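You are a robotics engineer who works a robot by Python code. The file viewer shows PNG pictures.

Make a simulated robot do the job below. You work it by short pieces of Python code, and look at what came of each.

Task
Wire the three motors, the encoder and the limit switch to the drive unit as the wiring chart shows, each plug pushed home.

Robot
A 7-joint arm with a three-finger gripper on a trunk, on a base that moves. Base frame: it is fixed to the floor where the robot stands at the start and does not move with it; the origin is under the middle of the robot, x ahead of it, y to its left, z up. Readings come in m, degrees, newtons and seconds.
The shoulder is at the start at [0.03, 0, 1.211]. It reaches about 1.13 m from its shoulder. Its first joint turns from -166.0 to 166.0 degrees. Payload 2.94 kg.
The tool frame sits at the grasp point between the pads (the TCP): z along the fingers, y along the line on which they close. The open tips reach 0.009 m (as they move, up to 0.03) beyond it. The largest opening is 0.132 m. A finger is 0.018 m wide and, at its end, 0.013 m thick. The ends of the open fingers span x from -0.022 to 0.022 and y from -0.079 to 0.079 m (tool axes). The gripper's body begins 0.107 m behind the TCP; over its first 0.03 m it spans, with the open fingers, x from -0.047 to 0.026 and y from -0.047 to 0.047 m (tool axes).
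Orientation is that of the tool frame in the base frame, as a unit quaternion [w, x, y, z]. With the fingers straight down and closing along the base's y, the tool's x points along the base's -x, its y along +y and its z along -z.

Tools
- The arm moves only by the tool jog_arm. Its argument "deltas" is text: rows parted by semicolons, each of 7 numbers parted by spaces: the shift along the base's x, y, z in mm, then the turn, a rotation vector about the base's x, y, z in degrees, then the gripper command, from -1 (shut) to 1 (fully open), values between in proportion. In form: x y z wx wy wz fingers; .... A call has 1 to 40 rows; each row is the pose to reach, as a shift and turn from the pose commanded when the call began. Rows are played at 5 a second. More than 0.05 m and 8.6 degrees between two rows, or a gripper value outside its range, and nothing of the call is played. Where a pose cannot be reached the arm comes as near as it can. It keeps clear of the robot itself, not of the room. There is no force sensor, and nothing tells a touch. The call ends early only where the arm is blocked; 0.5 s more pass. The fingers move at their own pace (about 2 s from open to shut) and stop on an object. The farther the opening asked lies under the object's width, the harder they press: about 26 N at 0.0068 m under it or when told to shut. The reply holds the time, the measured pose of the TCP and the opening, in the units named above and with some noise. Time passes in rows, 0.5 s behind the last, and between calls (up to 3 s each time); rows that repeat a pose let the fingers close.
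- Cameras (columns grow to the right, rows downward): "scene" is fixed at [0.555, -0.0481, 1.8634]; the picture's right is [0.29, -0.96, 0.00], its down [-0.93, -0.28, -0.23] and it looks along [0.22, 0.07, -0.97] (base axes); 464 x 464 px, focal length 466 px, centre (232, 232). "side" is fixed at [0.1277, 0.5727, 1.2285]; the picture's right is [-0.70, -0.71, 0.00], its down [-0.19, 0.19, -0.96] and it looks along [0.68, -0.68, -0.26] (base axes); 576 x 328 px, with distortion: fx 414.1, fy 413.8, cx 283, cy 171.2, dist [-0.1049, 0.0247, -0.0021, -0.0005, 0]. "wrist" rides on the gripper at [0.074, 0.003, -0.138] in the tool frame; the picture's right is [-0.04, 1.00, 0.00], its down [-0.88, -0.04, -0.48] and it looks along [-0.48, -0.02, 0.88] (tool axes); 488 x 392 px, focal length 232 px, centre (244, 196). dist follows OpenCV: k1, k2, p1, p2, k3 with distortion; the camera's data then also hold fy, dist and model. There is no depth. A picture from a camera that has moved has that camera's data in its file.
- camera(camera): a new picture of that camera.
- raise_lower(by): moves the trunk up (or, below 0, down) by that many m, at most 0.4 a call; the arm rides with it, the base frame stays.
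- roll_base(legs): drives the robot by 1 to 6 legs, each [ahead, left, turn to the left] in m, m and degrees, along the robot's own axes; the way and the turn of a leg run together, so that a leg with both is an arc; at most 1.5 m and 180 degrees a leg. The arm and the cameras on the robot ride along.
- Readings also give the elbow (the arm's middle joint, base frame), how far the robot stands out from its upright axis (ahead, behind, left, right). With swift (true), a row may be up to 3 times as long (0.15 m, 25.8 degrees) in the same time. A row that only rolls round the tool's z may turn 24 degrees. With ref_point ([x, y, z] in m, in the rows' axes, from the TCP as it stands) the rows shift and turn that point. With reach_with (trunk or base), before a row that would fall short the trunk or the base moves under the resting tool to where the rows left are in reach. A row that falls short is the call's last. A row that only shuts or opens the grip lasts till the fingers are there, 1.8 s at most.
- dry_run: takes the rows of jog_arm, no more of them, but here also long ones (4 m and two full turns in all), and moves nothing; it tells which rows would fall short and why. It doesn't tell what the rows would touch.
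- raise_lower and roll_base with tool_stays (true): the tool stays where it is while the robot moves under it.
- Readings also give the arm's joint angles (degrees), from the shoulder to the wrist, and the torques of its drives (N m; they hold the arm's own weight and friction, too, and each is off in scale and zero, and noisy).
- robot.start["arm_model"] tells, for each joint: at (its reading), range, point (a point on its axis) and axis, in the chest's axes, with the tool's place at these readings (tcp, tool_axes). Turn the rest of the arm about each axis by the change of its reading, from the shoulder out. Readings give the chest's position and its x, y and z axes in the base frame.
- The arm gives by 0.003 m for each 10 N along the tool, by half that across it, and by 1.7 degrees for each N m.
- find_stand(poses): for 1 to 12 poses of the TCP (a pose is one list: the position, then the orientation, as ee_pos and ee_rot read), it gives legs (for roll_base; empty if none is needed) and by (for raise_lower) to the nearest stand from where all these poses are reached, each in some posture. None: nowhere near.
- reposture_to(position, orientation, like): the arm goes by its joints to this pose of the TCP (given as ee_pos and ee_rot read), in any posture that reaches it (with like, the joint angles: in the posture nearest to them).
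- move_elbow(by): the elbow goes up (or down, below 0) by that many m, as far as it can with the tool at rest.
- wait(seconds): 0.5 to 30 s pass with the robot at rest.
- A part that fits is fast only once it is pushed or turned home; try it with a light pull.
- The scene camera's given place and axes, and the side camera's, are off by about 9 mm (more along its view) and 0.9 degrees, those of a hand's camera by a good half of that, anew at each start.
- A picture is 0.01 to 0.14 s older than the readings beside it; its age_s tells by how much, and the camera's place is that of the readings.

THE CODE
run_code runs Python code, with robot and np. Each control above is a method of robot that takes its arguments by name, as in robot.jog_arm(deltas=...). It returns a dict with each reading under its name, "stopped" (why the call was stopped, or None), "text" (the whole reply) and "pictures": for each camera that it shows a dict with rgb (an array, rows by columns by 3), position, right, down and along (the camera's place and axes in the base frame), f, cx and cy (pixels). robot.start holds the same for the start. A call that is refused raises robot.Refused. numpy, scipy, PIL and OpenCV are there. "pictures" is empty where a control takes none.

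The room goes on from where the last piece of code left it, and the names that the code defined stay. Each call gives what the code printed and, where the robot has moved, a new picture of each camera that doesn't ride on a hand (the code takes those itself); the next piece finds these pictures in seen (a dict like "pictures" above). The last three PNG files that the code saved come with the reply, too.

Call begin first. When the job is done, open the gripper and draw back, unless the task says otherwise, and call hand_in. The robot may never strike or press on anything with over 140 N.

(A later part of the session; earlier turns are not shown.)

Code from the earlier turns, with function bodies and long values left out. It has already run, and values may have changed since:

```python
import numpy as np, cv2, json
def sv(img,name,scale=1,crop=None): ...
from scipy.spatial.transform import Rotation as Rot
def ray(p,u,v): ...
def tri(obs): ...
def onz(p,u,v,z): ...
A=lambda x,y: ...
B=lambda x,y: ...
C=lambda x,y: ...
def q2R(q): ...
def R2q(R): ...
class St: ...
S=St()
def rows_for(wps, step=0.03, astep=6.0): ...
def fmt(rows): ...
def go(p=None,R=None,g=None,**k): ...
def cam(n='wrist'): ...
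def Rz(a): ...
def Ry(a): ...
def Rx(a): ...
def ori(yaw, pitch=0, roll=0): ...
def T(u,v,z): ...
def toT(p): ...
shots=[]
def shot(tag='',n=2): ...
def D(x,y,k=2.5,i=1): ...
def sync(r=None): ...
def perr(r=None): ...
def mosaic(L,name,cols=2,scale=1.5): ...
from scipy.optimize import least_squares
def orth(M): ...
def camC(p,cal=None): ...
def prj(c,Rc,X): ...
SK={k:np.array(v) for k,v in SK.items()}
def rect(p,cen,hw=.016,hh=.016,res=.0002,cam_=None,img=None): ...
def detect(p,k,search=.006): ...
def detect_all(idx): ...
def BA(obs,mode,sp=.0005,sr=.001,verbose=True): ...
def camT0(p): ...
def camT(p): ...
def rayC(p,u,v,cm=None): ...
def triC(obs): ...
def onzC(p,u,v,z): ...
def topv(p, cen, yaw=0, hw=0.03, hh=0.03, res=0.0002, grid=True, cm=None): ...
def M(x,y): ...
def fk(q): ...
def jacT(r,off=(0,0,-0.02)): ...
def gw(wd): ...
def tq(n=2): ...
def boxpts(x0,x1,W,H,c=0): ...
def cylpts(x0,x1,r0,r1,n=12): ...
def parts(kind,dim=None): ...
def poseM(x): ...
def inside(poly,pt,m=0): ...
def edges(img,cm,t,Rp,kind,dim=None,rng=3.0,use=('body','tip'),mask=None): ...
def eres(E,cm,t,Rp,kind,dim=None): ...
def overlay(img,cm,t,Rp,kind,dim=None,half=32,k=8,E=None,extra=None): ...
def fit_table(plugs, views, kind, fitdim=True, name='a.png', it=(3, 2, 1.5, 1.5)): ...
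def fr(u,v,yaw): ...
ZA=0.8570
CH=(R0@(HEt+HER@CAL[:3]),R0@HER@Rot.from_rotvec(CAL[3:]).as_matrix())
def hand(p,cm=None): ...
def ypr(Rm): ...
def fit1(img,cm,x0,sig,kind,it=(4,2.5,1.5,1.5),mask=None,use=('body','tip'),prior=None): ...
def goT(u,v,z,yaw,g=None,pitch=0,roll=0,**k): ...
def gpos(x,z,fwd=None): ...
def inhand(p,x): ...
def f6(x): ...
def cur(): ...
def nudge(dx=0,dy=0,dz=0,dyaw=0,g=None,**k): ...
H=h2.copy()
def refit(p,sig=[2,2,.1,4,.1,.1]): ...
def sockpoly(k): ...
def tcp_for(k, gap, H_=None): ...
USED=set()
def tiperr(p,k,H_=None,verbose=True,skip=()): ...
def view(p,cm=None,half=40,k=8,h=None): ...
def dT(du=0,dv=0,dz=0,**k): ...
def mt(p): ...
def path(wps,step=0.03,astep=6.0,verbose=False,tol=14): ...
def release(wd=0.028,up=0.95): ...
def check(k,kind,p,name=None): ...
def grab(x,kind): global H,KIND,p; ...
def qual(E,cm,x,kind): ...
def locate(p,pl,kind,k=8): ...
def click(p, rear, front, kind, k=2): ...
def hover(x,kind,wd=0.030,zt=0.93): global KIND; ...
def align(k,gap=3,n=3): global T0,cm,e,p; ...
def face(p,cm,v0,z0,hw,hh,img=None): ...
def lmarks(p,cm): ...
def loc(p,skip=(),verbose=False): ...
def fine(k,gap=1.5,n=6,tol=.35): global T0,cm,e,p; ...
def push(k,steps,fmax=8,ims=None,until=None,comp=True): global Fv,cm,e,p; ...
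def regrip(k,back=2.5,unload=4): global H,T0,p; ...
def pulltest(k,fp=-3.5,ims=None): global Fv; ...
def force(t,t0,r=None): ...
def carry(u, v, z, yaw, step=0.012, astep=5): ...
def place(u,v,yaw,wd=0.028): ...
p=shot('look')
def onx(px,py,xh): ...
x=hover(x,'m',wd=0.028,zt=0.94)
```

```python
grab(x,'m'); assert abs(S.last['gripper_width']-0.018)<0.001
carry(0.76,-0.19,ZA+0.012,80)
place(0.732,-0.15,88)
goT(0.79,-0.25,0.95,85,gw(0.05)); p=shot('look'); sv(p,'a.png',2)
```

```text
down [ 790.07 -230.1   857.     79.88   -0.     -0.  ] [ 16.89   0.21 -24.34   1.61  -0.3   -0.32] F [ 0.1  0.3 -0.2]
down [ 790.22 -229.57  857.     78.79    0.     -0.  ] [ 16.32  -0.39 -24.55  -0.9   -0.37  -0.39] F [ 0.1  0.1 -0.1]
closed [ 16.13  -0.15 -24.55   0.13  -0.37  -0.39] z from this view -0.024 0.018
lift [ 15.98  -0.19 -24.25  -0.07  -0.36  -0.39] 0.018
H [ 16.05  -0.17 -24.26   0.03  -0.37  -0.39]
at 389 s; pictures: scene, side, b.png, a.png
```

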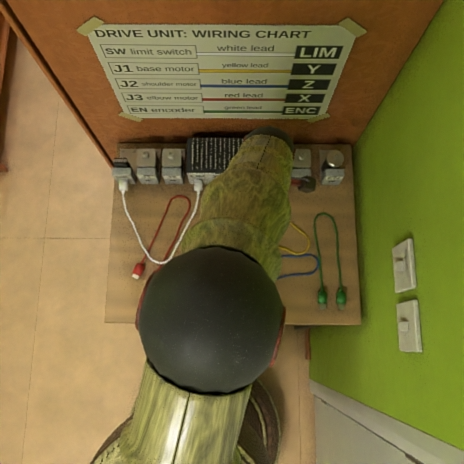

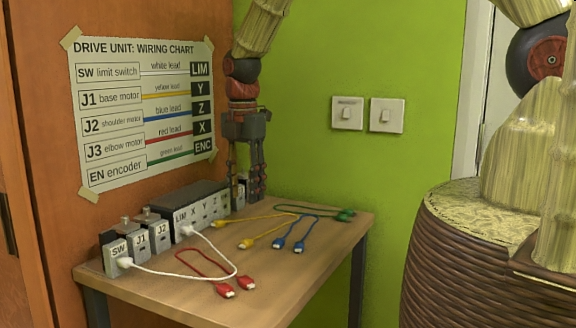

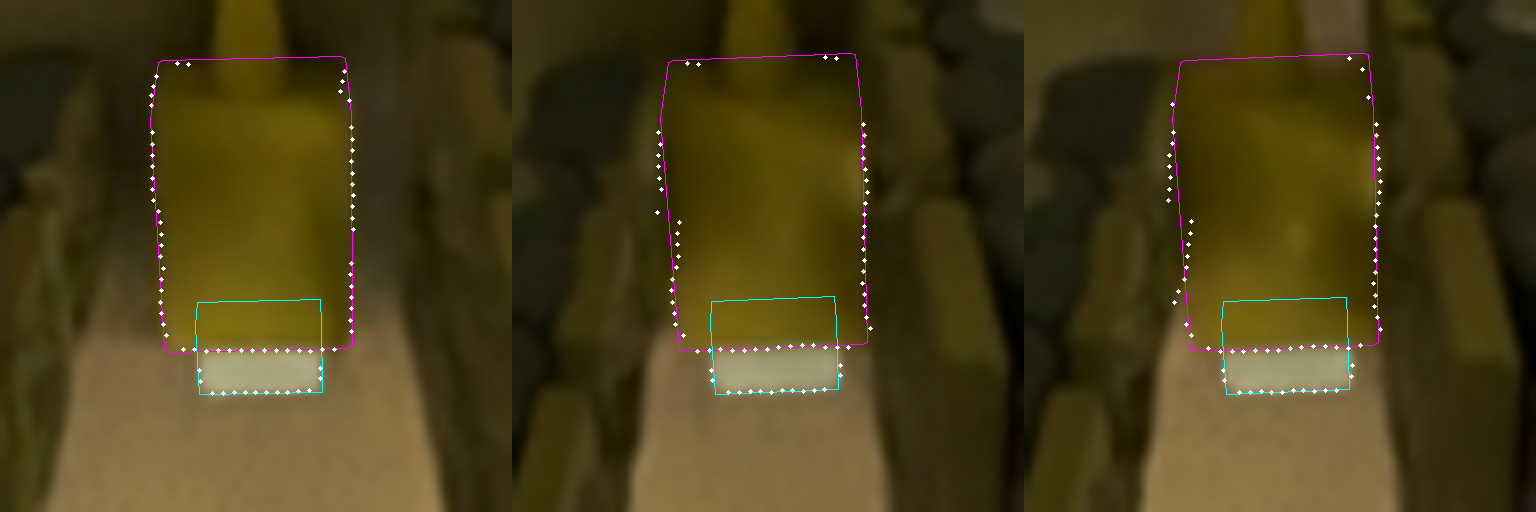

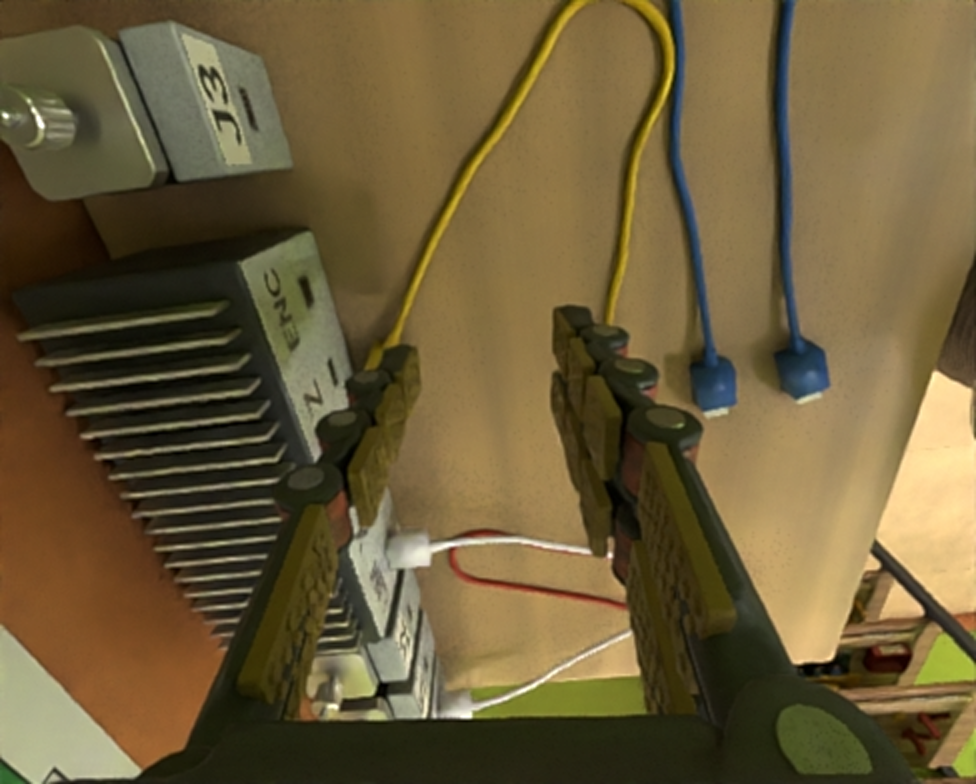

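```python
goT(0.79,-0.22,0.97,60); goT(0.835,-0.20,0.97,30,1.0); p=shot('look'); sv(p,'a.png',2)
sv(topv(p,[0.835,-0.21,0.864],0,.05,.05,.000125,True),'b.png')
```

```text
at 393 s; pictures: scene, side, a.png, b.png
```

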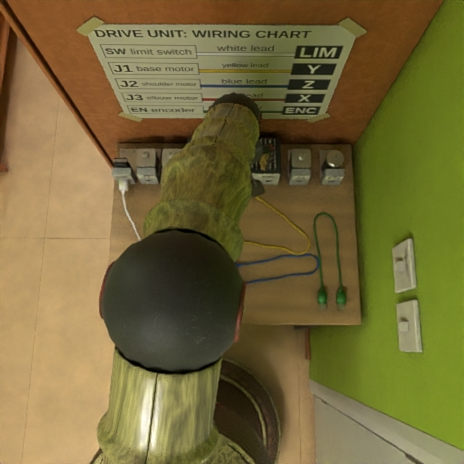

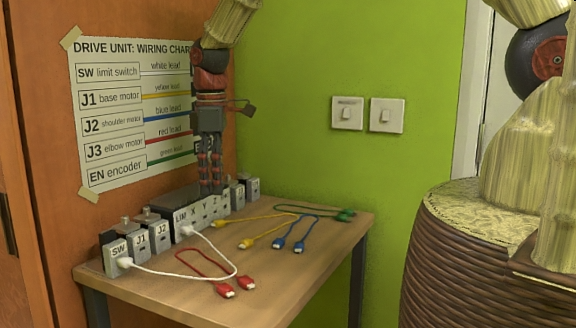

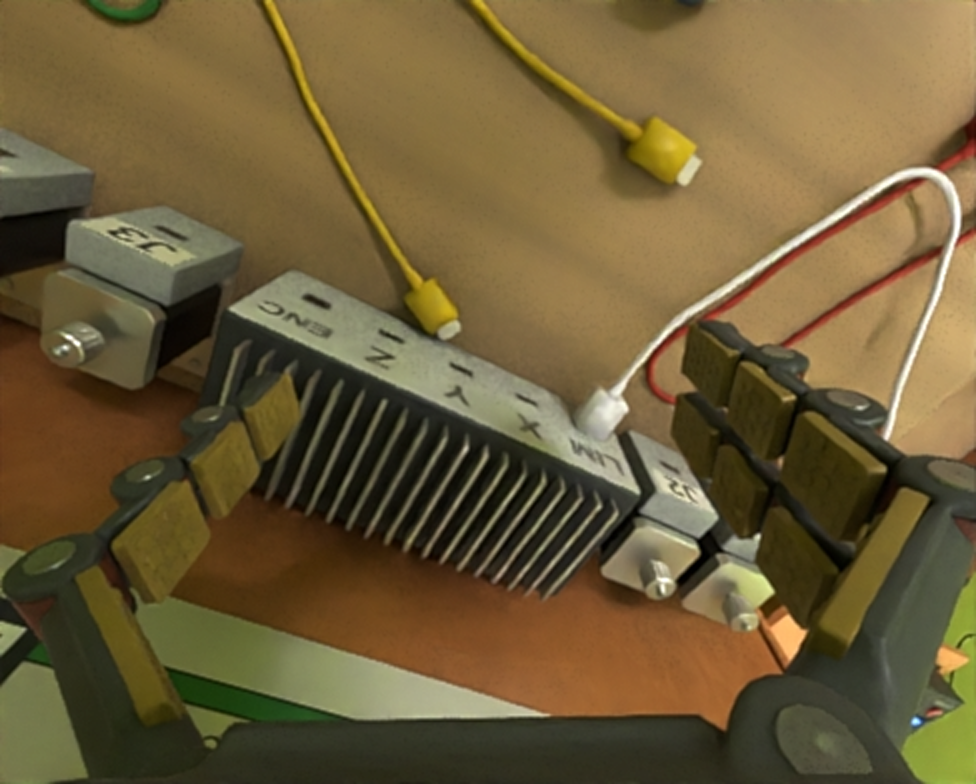

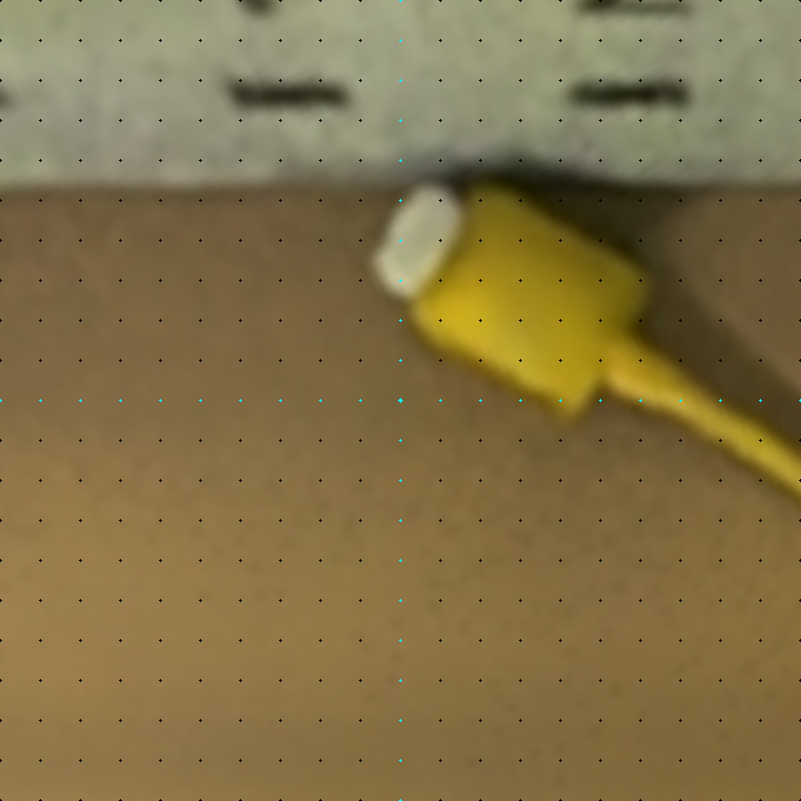

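```python
x,im=click(p,(423,287),(443,323),'m'); xY1,im1=click(p,(646,137),(685,163),'m')
cb=onzC(p,385/2,233/2,0.853); cb2=onzC(p,405/2,265/2,0.855); print(cb,cb2,gpos(x,0.88,0.054))
t=gpos(x,0.95,0.054); goT(*t,gw(0.016)); goT(*gpos(x,0.895,0.054),step=.01); p=shot('hover'); sv(p,'a.png',2); sv(im,'b.png')
```

```text
click [ 855.26 -215.9   857.     61.62   -0.     -0.01] (56, 0.46)
click [ 731.25 -150.46  857.     88.89    0.      0.01] (69, 0.83)
[ 0.8269 -0.2629  0.853 ] [ 0.8366 -0.2472  0.855 ] (np.float64(0.8295944932977), np.float64(-0.26340687318566003), 0.88, np.float64(61.619169286364674))
at 399 s; pictures: scene, side, a.png, b.png
```

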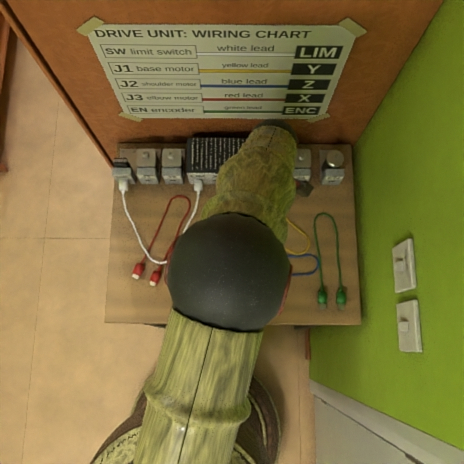

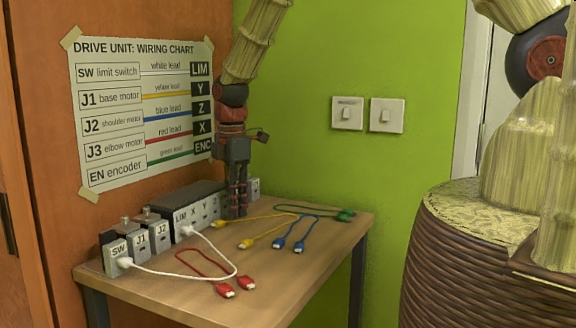

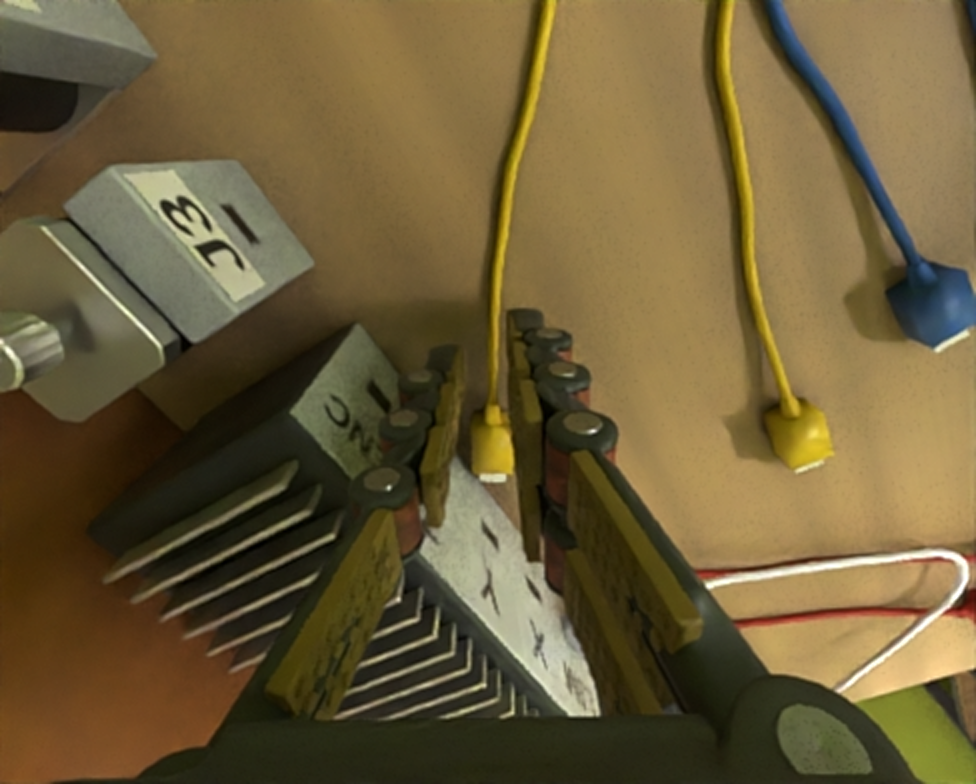

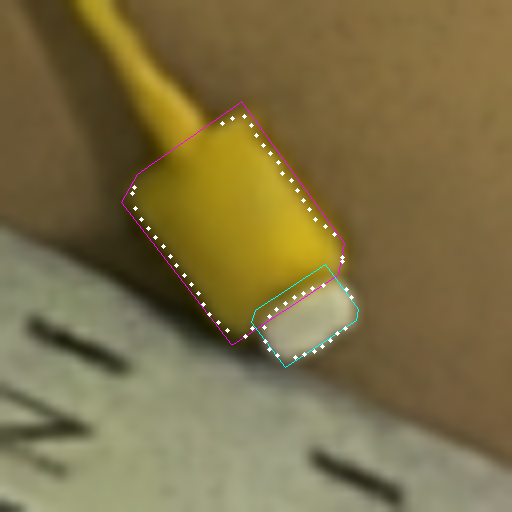

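```python
nudge(dy=1.5); c=cur(); goT(c[0],c[1],0.885,c[3],step=.005); T0=tq(1)[0]; goT(c[0],c[1],0.8805,c[3],step=.002); print(force(tq(1)[0],T0).round(1))
go(g=gw(0.006)); robot.wait(seconds=0.5); print(S.last['gripper_width'])
c=cur(); goT(c[0]-0.04,c[1]+0.012,c[2],c[3]-5,step=.005)
p=shot('drag'); sv(p,'b.png',2)
go(g=gw(0.016)); nudge(dz=25,step=.008); nudge(dz=25); nudge(dx=20,g=gw(0.04)); p=shot('look'); sv(p,'a.png',2)
```

```text
[-0.4 -0.   0.5]
0.0055
at 412 s; pictures: scene, side, b.png, a.png
```

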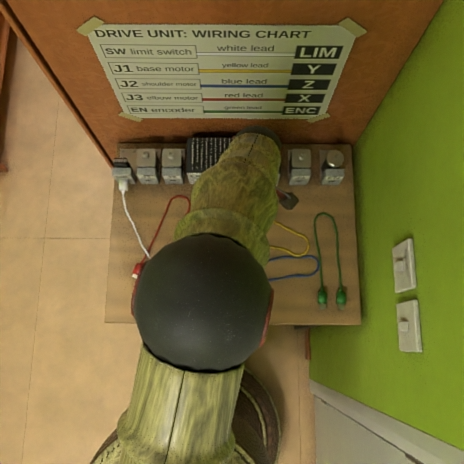

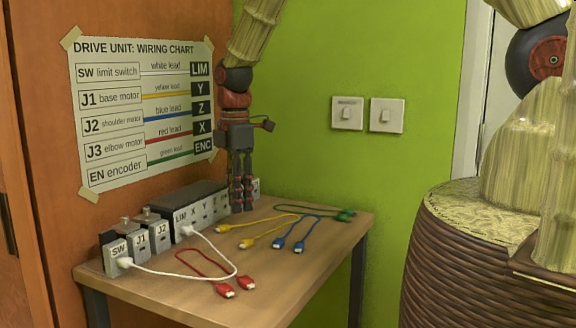

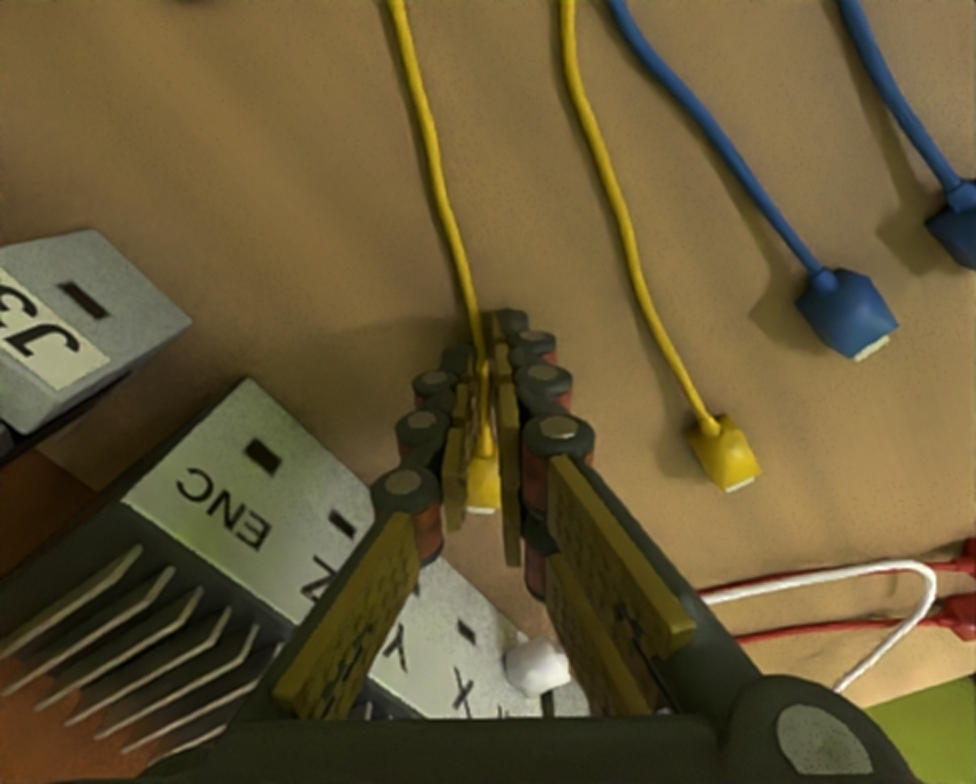

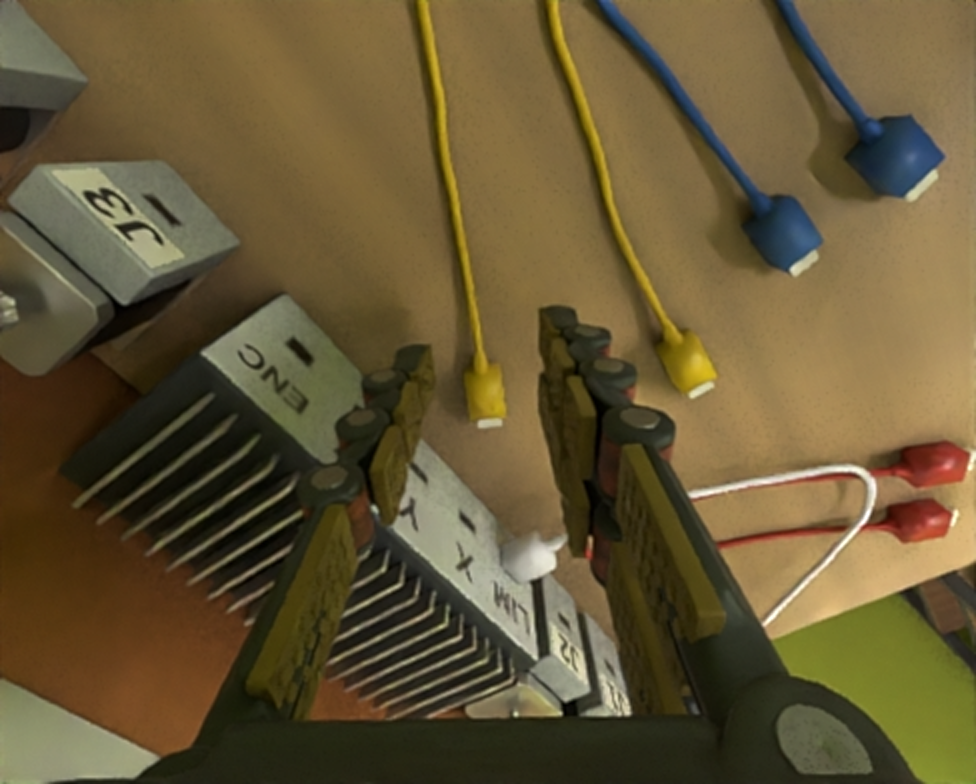

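```python
ZA=0.8565; FWD=0.0235
x,im=click(p,(483,372),(488,418),'m')
x=hover(x,'m',wd=0.028,zt=0.94); assert S.q[1]>0.55 and x[0]<0.835
grab(x,'m'); assert abs(S.last['gripper_width']-0.018)<0.001
c=cur(); goT(c[0]-0.01,c[1],0.91,c[3]-20,step=.01)
align('Y',n=2)
```

```text
click [ 825.75 -195.57  856.5    61.18    0.     -0.  ] (53, 0.98)
hover0 [ 826.15 -195.66  856.5    62.03   -0.     -0.  ] (56, 0.93)
hover [ 825.83 -196.37  856.5    61.66   -0.     -0.  ] [ 23.12   0.07 -45.4   -0.27  -0.2   -0.16] (68, 0.82) 0.0277
down [ 824.9  -196.41  856.5    61.36   -0.      0.  ] [ 24.25  -0.92 -23.9   -0.66  -0.33  -0.1 ] F [ 0.1 -0.   0.3]
down [ 826.14 -196.73  856.5    61.31    0.      0.  ] [ 23.75   0.41 -23.97  -0.62  -0.17  -0.17] F [-0.1 -0.2  0.3]
closed [ 24.29  -0.15 -23.98  -0.5   -0.17  -0.16] z from this view -0.0243 0.018
lift [ 24.33  -0.19 -24.12  -0.43  -0.18  -0.16] 0.018
H [ 24.31  -0.17 -24.12  -0.46  -0.17  -0.16]
pre [ 24.42  -0.06 -24.13  -0.91  -0.17  -0.16] 0.018
loc [ 0.31 -0.15 -0.47] J3(-0.2,-0.2) ENC(0.0,-0.1) J2(0.1,0.3) L-344(0.0,-0.3) L-352(0.1,-0.4) L-270(0.1,0.0) L-286(-0.1,0.0) L-198(-0.1,0.2) L-111(0.1,0.1) L-125(0.1,-0.0) L-118(0.1,0.0) L-56(-0.4,0.1) L-64(-0.4,0.1)
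tip-socket [-14.38   0.04  -0.25] ypr [ 0.07 -0.09 -0.11] cmd err [ 0.66 -0.03 -0.23]
loc [-0.78  0.41 -0.66] J3(0.2,-0.8) ENC(-0.1,-0.6) J2(0.2,0.4) L-344(0.0,-1.0) L-270(-0.0,-0.6) L-286(-0.1,-0.5) L-111(0.1,0.0) L-125(0.1,-0.0) L-118(0.1,0.1) L-56(-0.3,0.2) L-64(-0.2,0.2)
tip-socket [-2.83 -0.8  -0.82] ypr [ 0.15 -0.06 -0.2 ] cmd err [ 0.83 -0.83 -1.03]
loc [-0.64  0.44 -0.18] J3(-0.1,-0.3) ENC(0.1,-0.2) J2(0.3,0.3) L-344(0.0,-0.4) L-352(0.1,-0.5) L-270(-0.1,-0.0) L-286(-0.1,-0.1) L-111(0.2,0.1) L-125(0.1,0.1) L-118(0.0,0.0) L-56(-0.3,0.1) L-64(-0.2,0.1)
tip-socket [-2.76  0.74  0.29] ypr [ 0.06  0.   -0.15] cmd err [ 1.11 -0.06 -0.71]
inhand [ 24.57  -0.01 -24.13  -0.74  -0.17  -0.16]
at 436 s; pictures: scene, side, b.png, a.png, c.png
```

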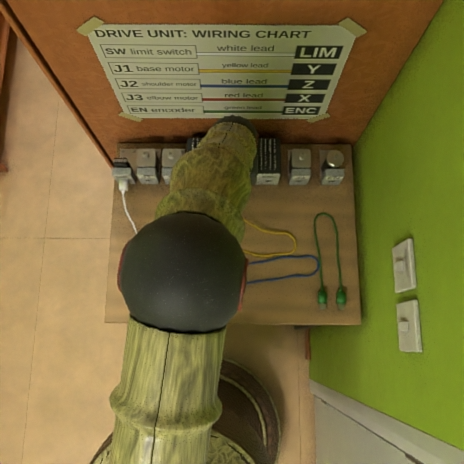

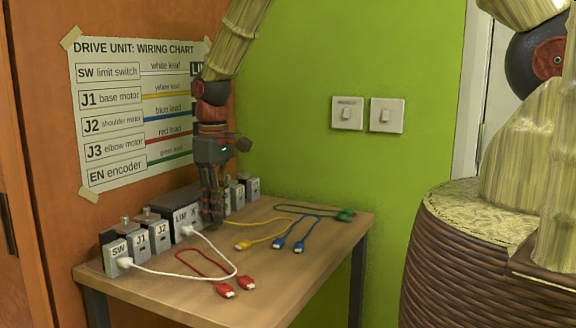

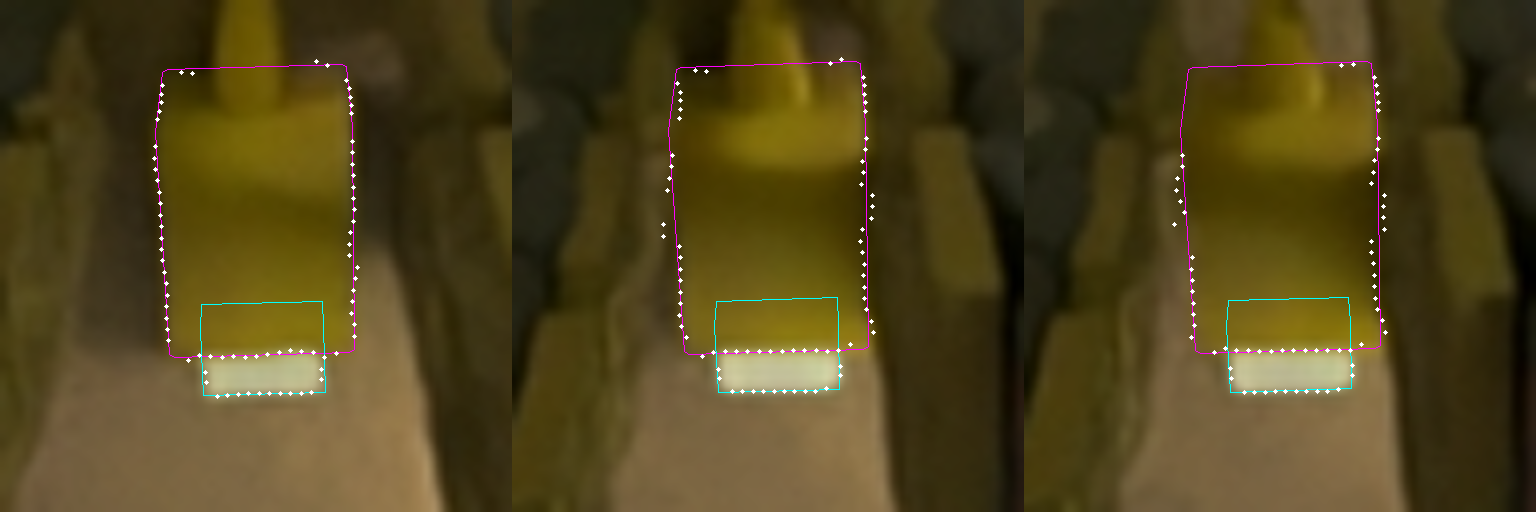

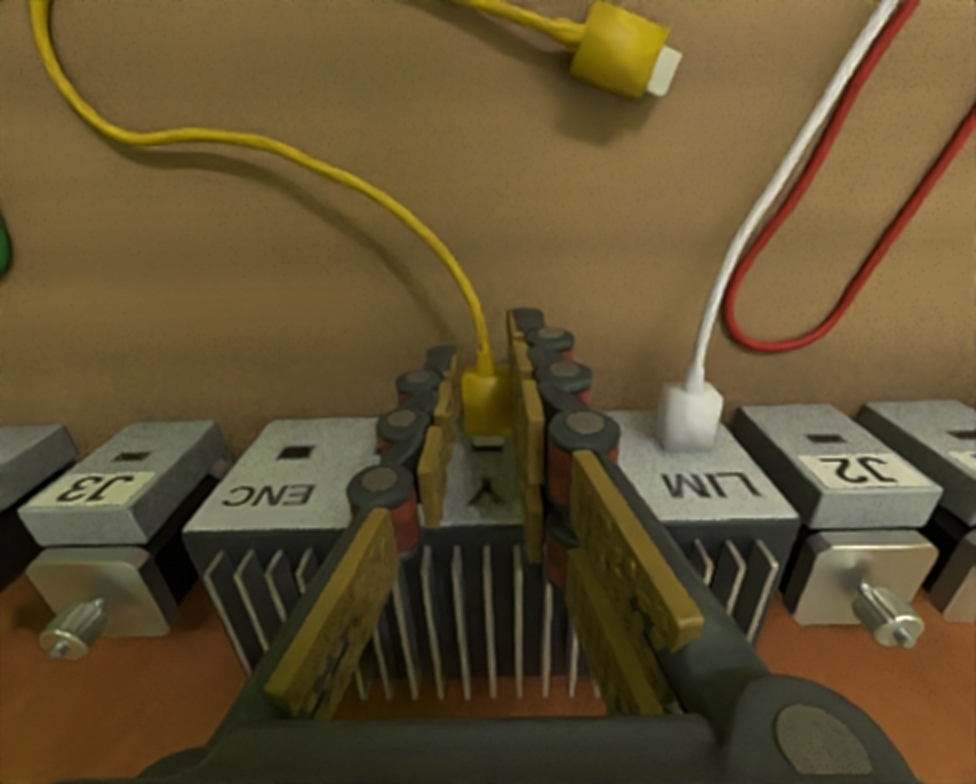

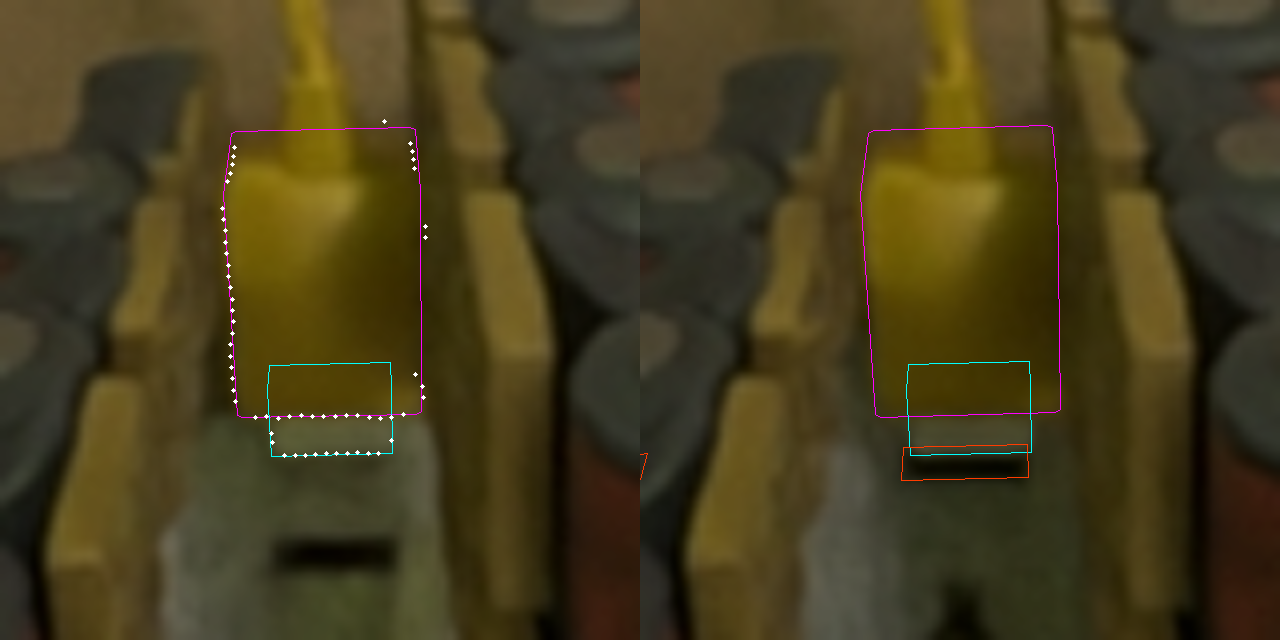

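```python
def loc(p,skip=(),verbose=False):
    c,Rc=camC(p); ob=[]
    for k in SK:
        if k in USED or k in skip: continue
        uv,_=detect(p,k,search=.003)
        if uv is not None: ob.append((k,SK[k],uv))
    ob+=lmarks(p,(c,Rc))
    if not ob: return (c,Rc),[]
    piv=c-(Rc@CH[1].T)@CH[0]
    def cmf(d):
        dR=Rot.from_rotvec(np.radians(d[3:])).as_matrix(); return (piv+dR@(c-piv)+d[:3]/1e3,dR@Rc)
    f=lambda d:np.concatenate([(prj(*cmf(d),X0)[0]-uv)/0.2 for k,X0,uv in ob]+[d[:3]/0.4,d[3:]/0.08])
    o=least_squares(f,np.zeros(6),loss='soft_l1',f_scale=2)
    if verbose: print('loc',o.x.round(2),' '.join('%s(%.1f,%.1f)'%(k,*(o.fun[2*i:2*i+2]*.2)) for i,(k,X0,uv) in enumerate(ob)))
    return cmf(o.x),ob
for q in shots[-3:]: tiperr(q,'Y')
fine('Y'); ims=[]; ok=push('Y',[1.2]*8,7,ims,until=3.5); mosaic(ims,'a.png',4,1)
```

```text
loc [ 0.34 -0.08 -0.51 -0.01  0.02 -0.07] J3(-0.1,-0.0) ENC(-0.0,-0.0) J2(0.2,0.2) L-344(0.0,-0.1) L-352(0.2,-0.2) L-270(0.0,0.1) L-286(-0.1,0.2) L-198(-0.1,0.2) L-111(0.2,-0.0) L-125(0.1,-0.1) L-118(0.1,-0.0) L-56(-0.3,-0.1) L-64(-0.3,-0.1)
tip-socket [-14.36   0.07  -0.3 ] ypr [ 0.   -0.07 -0.11] cmd err [-10.52  -0.72  -1.33]
loc [-0.95  0.5  -0.77  0.07  0.01 -0.14] J3(0.1,-0.0) ENC(-0.1,-0.1) J2(0.2,0.2) L-344(0.0,-0.2) L-270(-0.0,-0.0) L-286(-0.1,0.1) L-111(0.2,-0.0) L-125(0.1,-0.0) L-118(0.1,0.0) L-56(-0.3,-0.1) L-64(-0.2,0.0)
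tip-socket [-3.   -0.77 -0.93] ypr [ 0.01 -0.05 -0.13] cmd err [ 0.84 -1.55 -1.96]
loc [-0.66  0.49 -0.2   0.02  0.01 -0.07] J3(-0.1,-0.0) ENC(0.1,-0.0) J2(0.3,0.1) L-344(0.0,-0.1) L-352(0.1,-0.2) L-270(-0.1,0.1) L-286(-0.1,0.1) L-111(0.2,0.0) L-125(0.1,0.0) L-118(0.0,-0.1) L-56(-0.3,-0.1) L-64(-0.2,-0.0)
tip-socket [-2.77  0.76  0.26] ypr [-0.01  0.01 -0.13] cmd err [ 1.09 -0.01 -0.73]
fine [-2.79  0.78  0.25] [-0.01  0.01 -0.13]
fine [-2.21  0.04 -0.49] [-0.05 -0.08 -0.18]
fine [-1.62  0.19 -0.12] [-0.04 -0.09 -0.16]
tip [-1.34 -0.29  0.  ] ypr [-0.  -0.1 -0.1] F [-0.   0.1 -0. ] cmd [ 832.8 -198.2  904.8] h [24.44 -0.07 -0.94] w 0.018
tip [0.26 0.24 0.02] ypr [-0.  -0.2 -0.2] F [ 1.3  0.5 -1.7] cmd [ 834.  -198.1  904.8] h [24.14  0.   -0.54] w 0.018
tip [0.94 0.12 0.03] ypr [ 0.   0.  -0.1] F [ 2.  -0.8  0.5] cmd [ 835.2 -198.1  904.8] h [24.12 -0.05 -0.56] w 0.018
tip [ 1.28 -0.02  0.06] ypr [ 0.1  0.1 -0.1] F [ 2.7 -1.   1.1] cmd [ 836.4 -198.1  904.8] h [23.49 -0.02 -0.56] w 0.018
tip [ 1.64 -0.14 -0.01] ypr [ 0.   0.3 -0.1] F [ 4.4 -0.9  0.4] cmd [ 837.6 -198.1  904.8] h [24.08 -0.05 -0.8 ] w 0.018
tip [ 2.07 -0.28  0.02] ypr [ 0.1  0.4 -0.1] F [ 6.1 -0.9  0.5] cmd [ 838.8 -198.1  904.8] h [24.39 -0.23 -1.29] w 0.018
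tip [ 2.72 -0.32  0.02] ypr [ 0.   0.4 -0.1] F [ 6.5 -0.9  0.3] cmd [ 840.  -198.   904.7] h [24.49  0.22  0.05] w 0.018
tip [ 2.83 -0.34  0.02] ypr [ 0.   0.5 -0.1] F [ 7.  -0.9  0.6] cmd [ 841.2 -197.9  904.7] h [24.53  0.09 -0.3 ] w 0.018
at 453 s; pictures: scene, side, a.png
```

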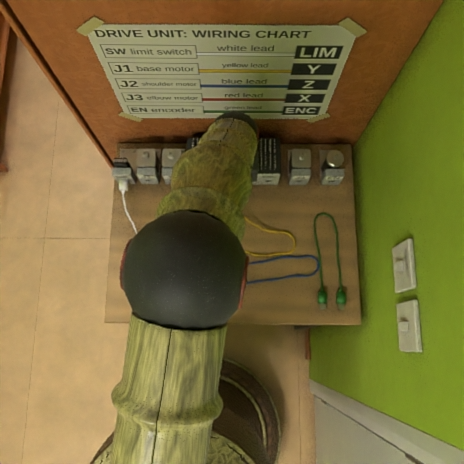

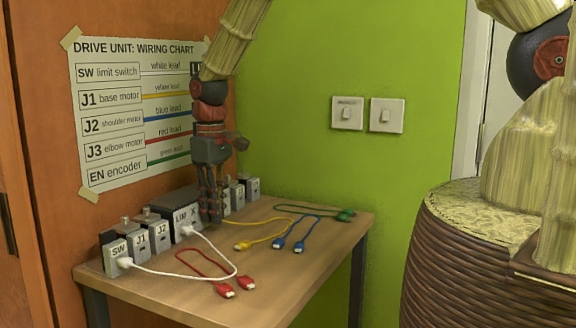

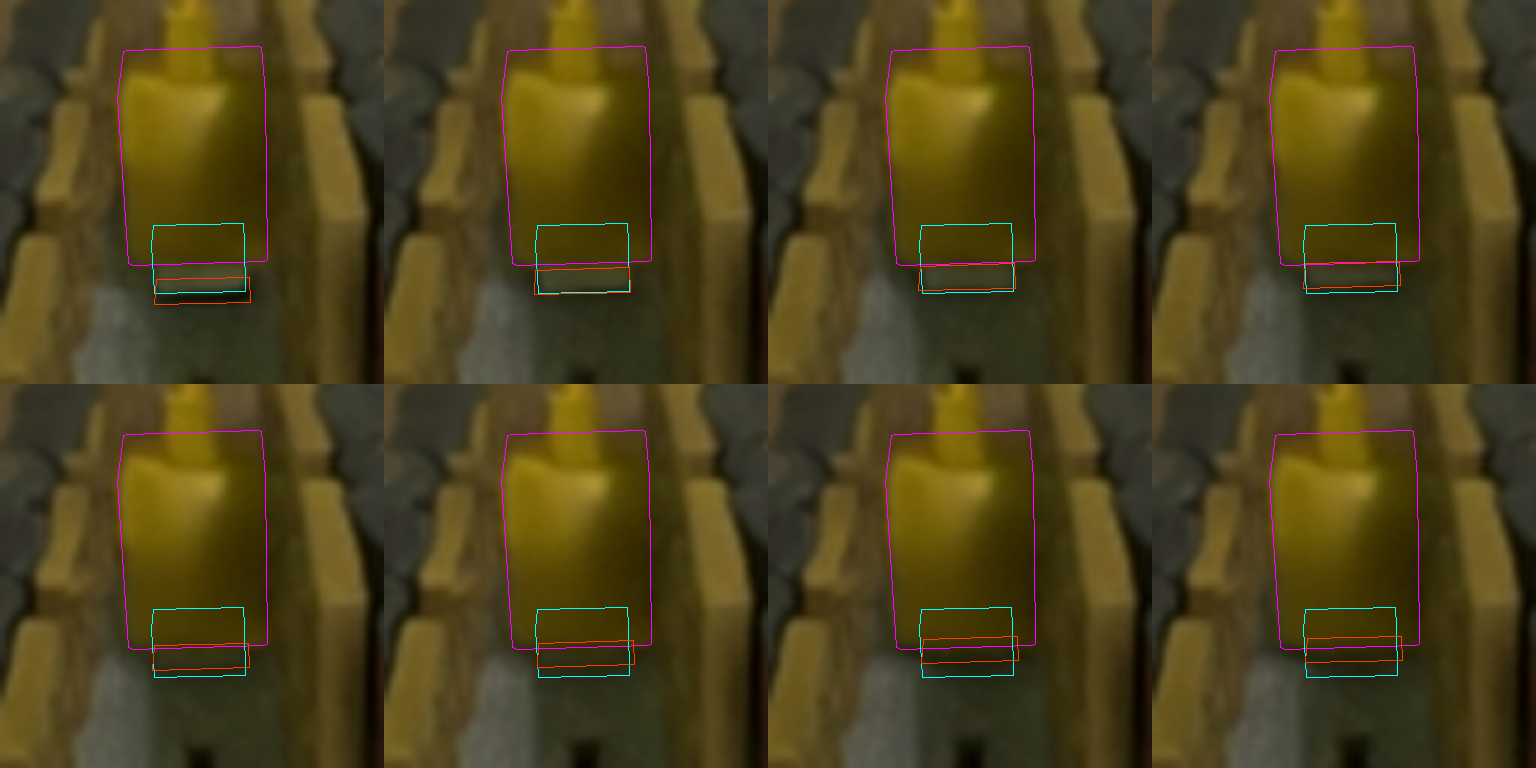

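```python
ims=[]; ok=push('Y',[1.5]*10,16,ims); mosaic(ims,'a.png',4,1)
```

```text
tip [ 3.77 -0.38  0.05] ypr [ 0.1  0.5 -0. ] F [ 9.8 -0.9  0.6] cmd [ 842.7 -197.9  904.7] h [24.37  0.12 -0.15] w 0.018
tip [ 6.42 -0.38  0.03] ypr [ 0.1  0.3 -0.1] F [ 6.3 -1.2  1.4] cmd [ 844.2 -197.9  904.6] h [24.23  0.1  -0.25] w 0.018
tip [ 7.51 -0.36  0.03] ypr [ 0.   0.4 -0.1] F [ 7.7 -1.2  1.6] cmd [ 845.7 -197.8  904.5] h [25.73 -0.14 -0.79] w 0.018
tip [ 7.88 -0.33  0.  ] ypr [ 0.   0.5 -0. ] F [ 9.5 -1.2  1.8] cmd [ 847.2 -197.7  904.3] h [25.43 -0.02 -0.46] w 0.018
tip [ 7.96 -0.26 -0.15] ypr [-0.   0.6 -0.1] F [13.1  1.2  0.2] cmd [ 848.7 -197.6  904.1] h [25.46 -0.21 -0.89] w 0.018
tip [ 8.03 -0.23 -0.51] ypr [ 0.1  1.  -0.1] F [16.8 -0.5 -0.2] cmd [ 850.2 -197.7  904.1] h [25.38 -0.17 -0.66] w 0.018
at 461 s; pictures: scene, side, a.png
```

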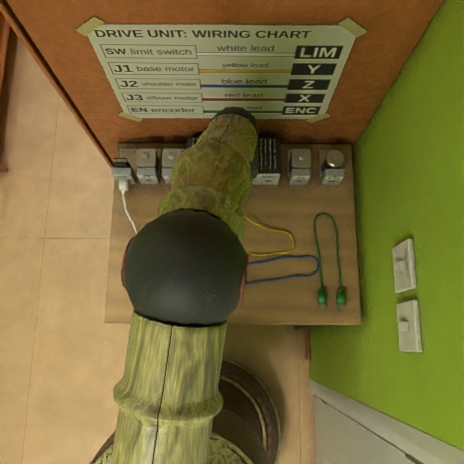

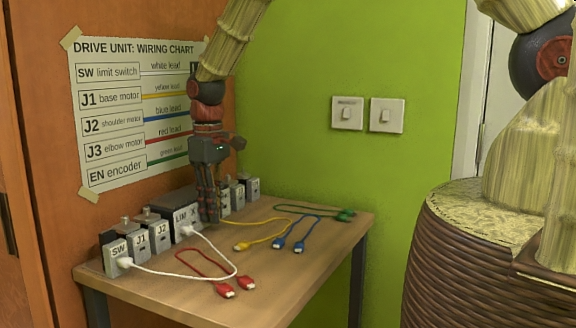

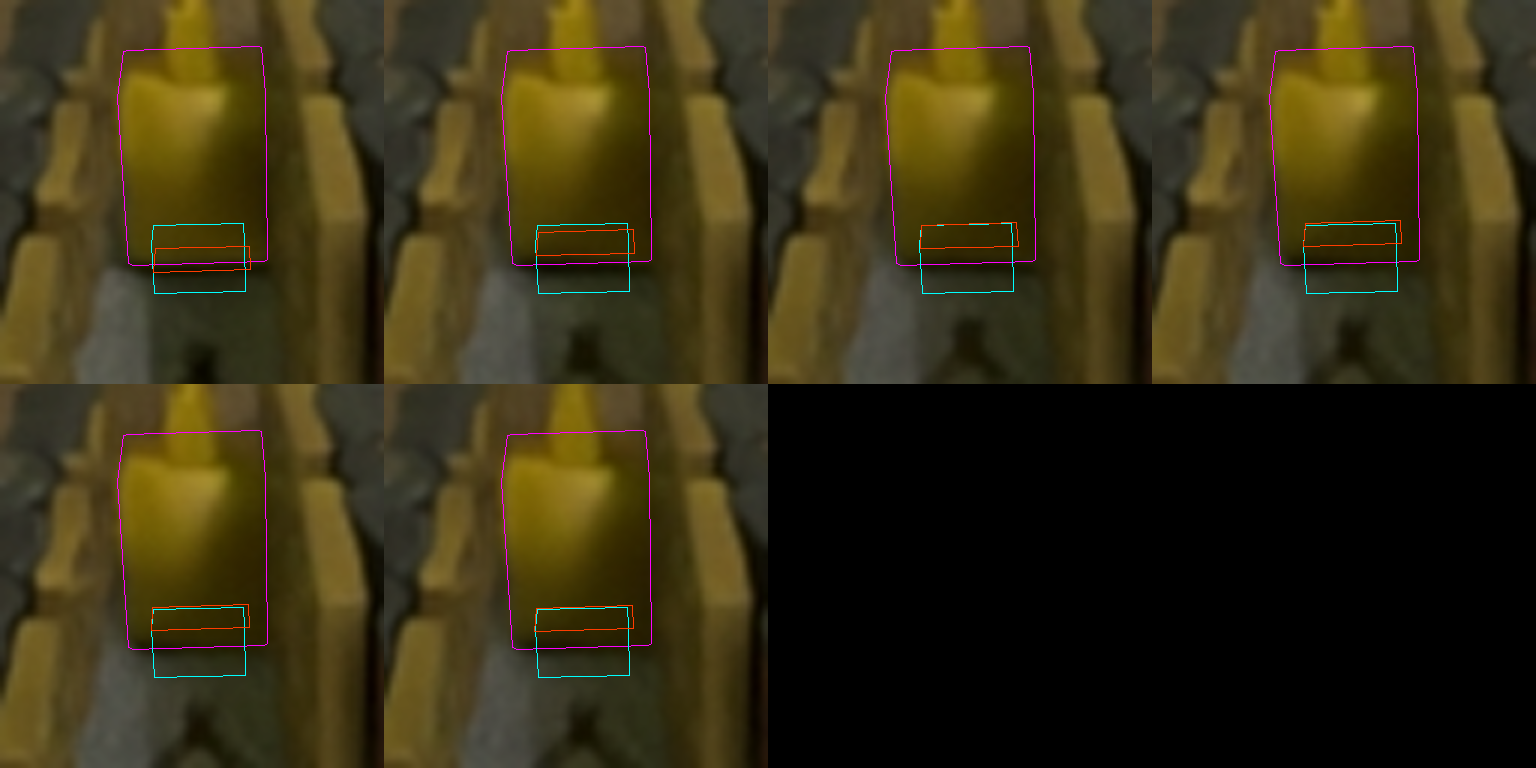

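```python
d=pulltest('Y'); print('depth under pull',d); assert d>7.2
release(); USED.add('Y')
goT(0.855,SK['Y'][1],0.965,0,1.0); p=shot('chk'); im=check('Y','m',p); sv(im,'b.png'); sv(p,'c.png',2)
goT(0.73,-0.17,0.94,80,gw(0.06)); p=shot('look'); sv(p,'a.png',2)
```

```text
tip [ 8.04 -0.23 -0.5 ] ypr [ 0.1  0.7 -0.1] F [12.  -1.  -0.4] cmd [ 846.2 -197.7  904.1] h [25.39 -0.15 -0.74] w 0.018
tip [ 7.91 -0.18 -0.43] ypr [-0.   0.3 -0.2] F [1.7 2.  1.5] cmd [ 842.3 -197.7  904.1] h [25.45 -0.58 -1.61] w 0.018
tip [ 7.91 -0.2  -0.37] ypr [-0.  -0.  -0.3] F [-1.   2.4  1.4] cmd [ 841.  -197.7  904.1] h [25.49 -0.55 -1.51] w 0.018
tip [ 7.85 -0.21 -0.36] ypr [-0.  -0.1 -0.2] F [-3.   2.3  1.7] cmd [ 840.  -197.7  904.1] h [25.5  -0.58 -1.48] w 0.018
tip [ 7.86 -0.18 -0.39] ypr [ 0.   0.1 -0.1] F [ 2.7 -0.1  1.8] cmd [ 842.8 -197.7  904.1] h [25.51 -0.44 -1.08] w 0.018
depth under pull 7.854619201039692
Y body front - socket [ 0.48 -0.62 -0.  ] [-1. -0. -0.]
at 480 s; pictures: scene, side, b.png, c.png, a.png
```

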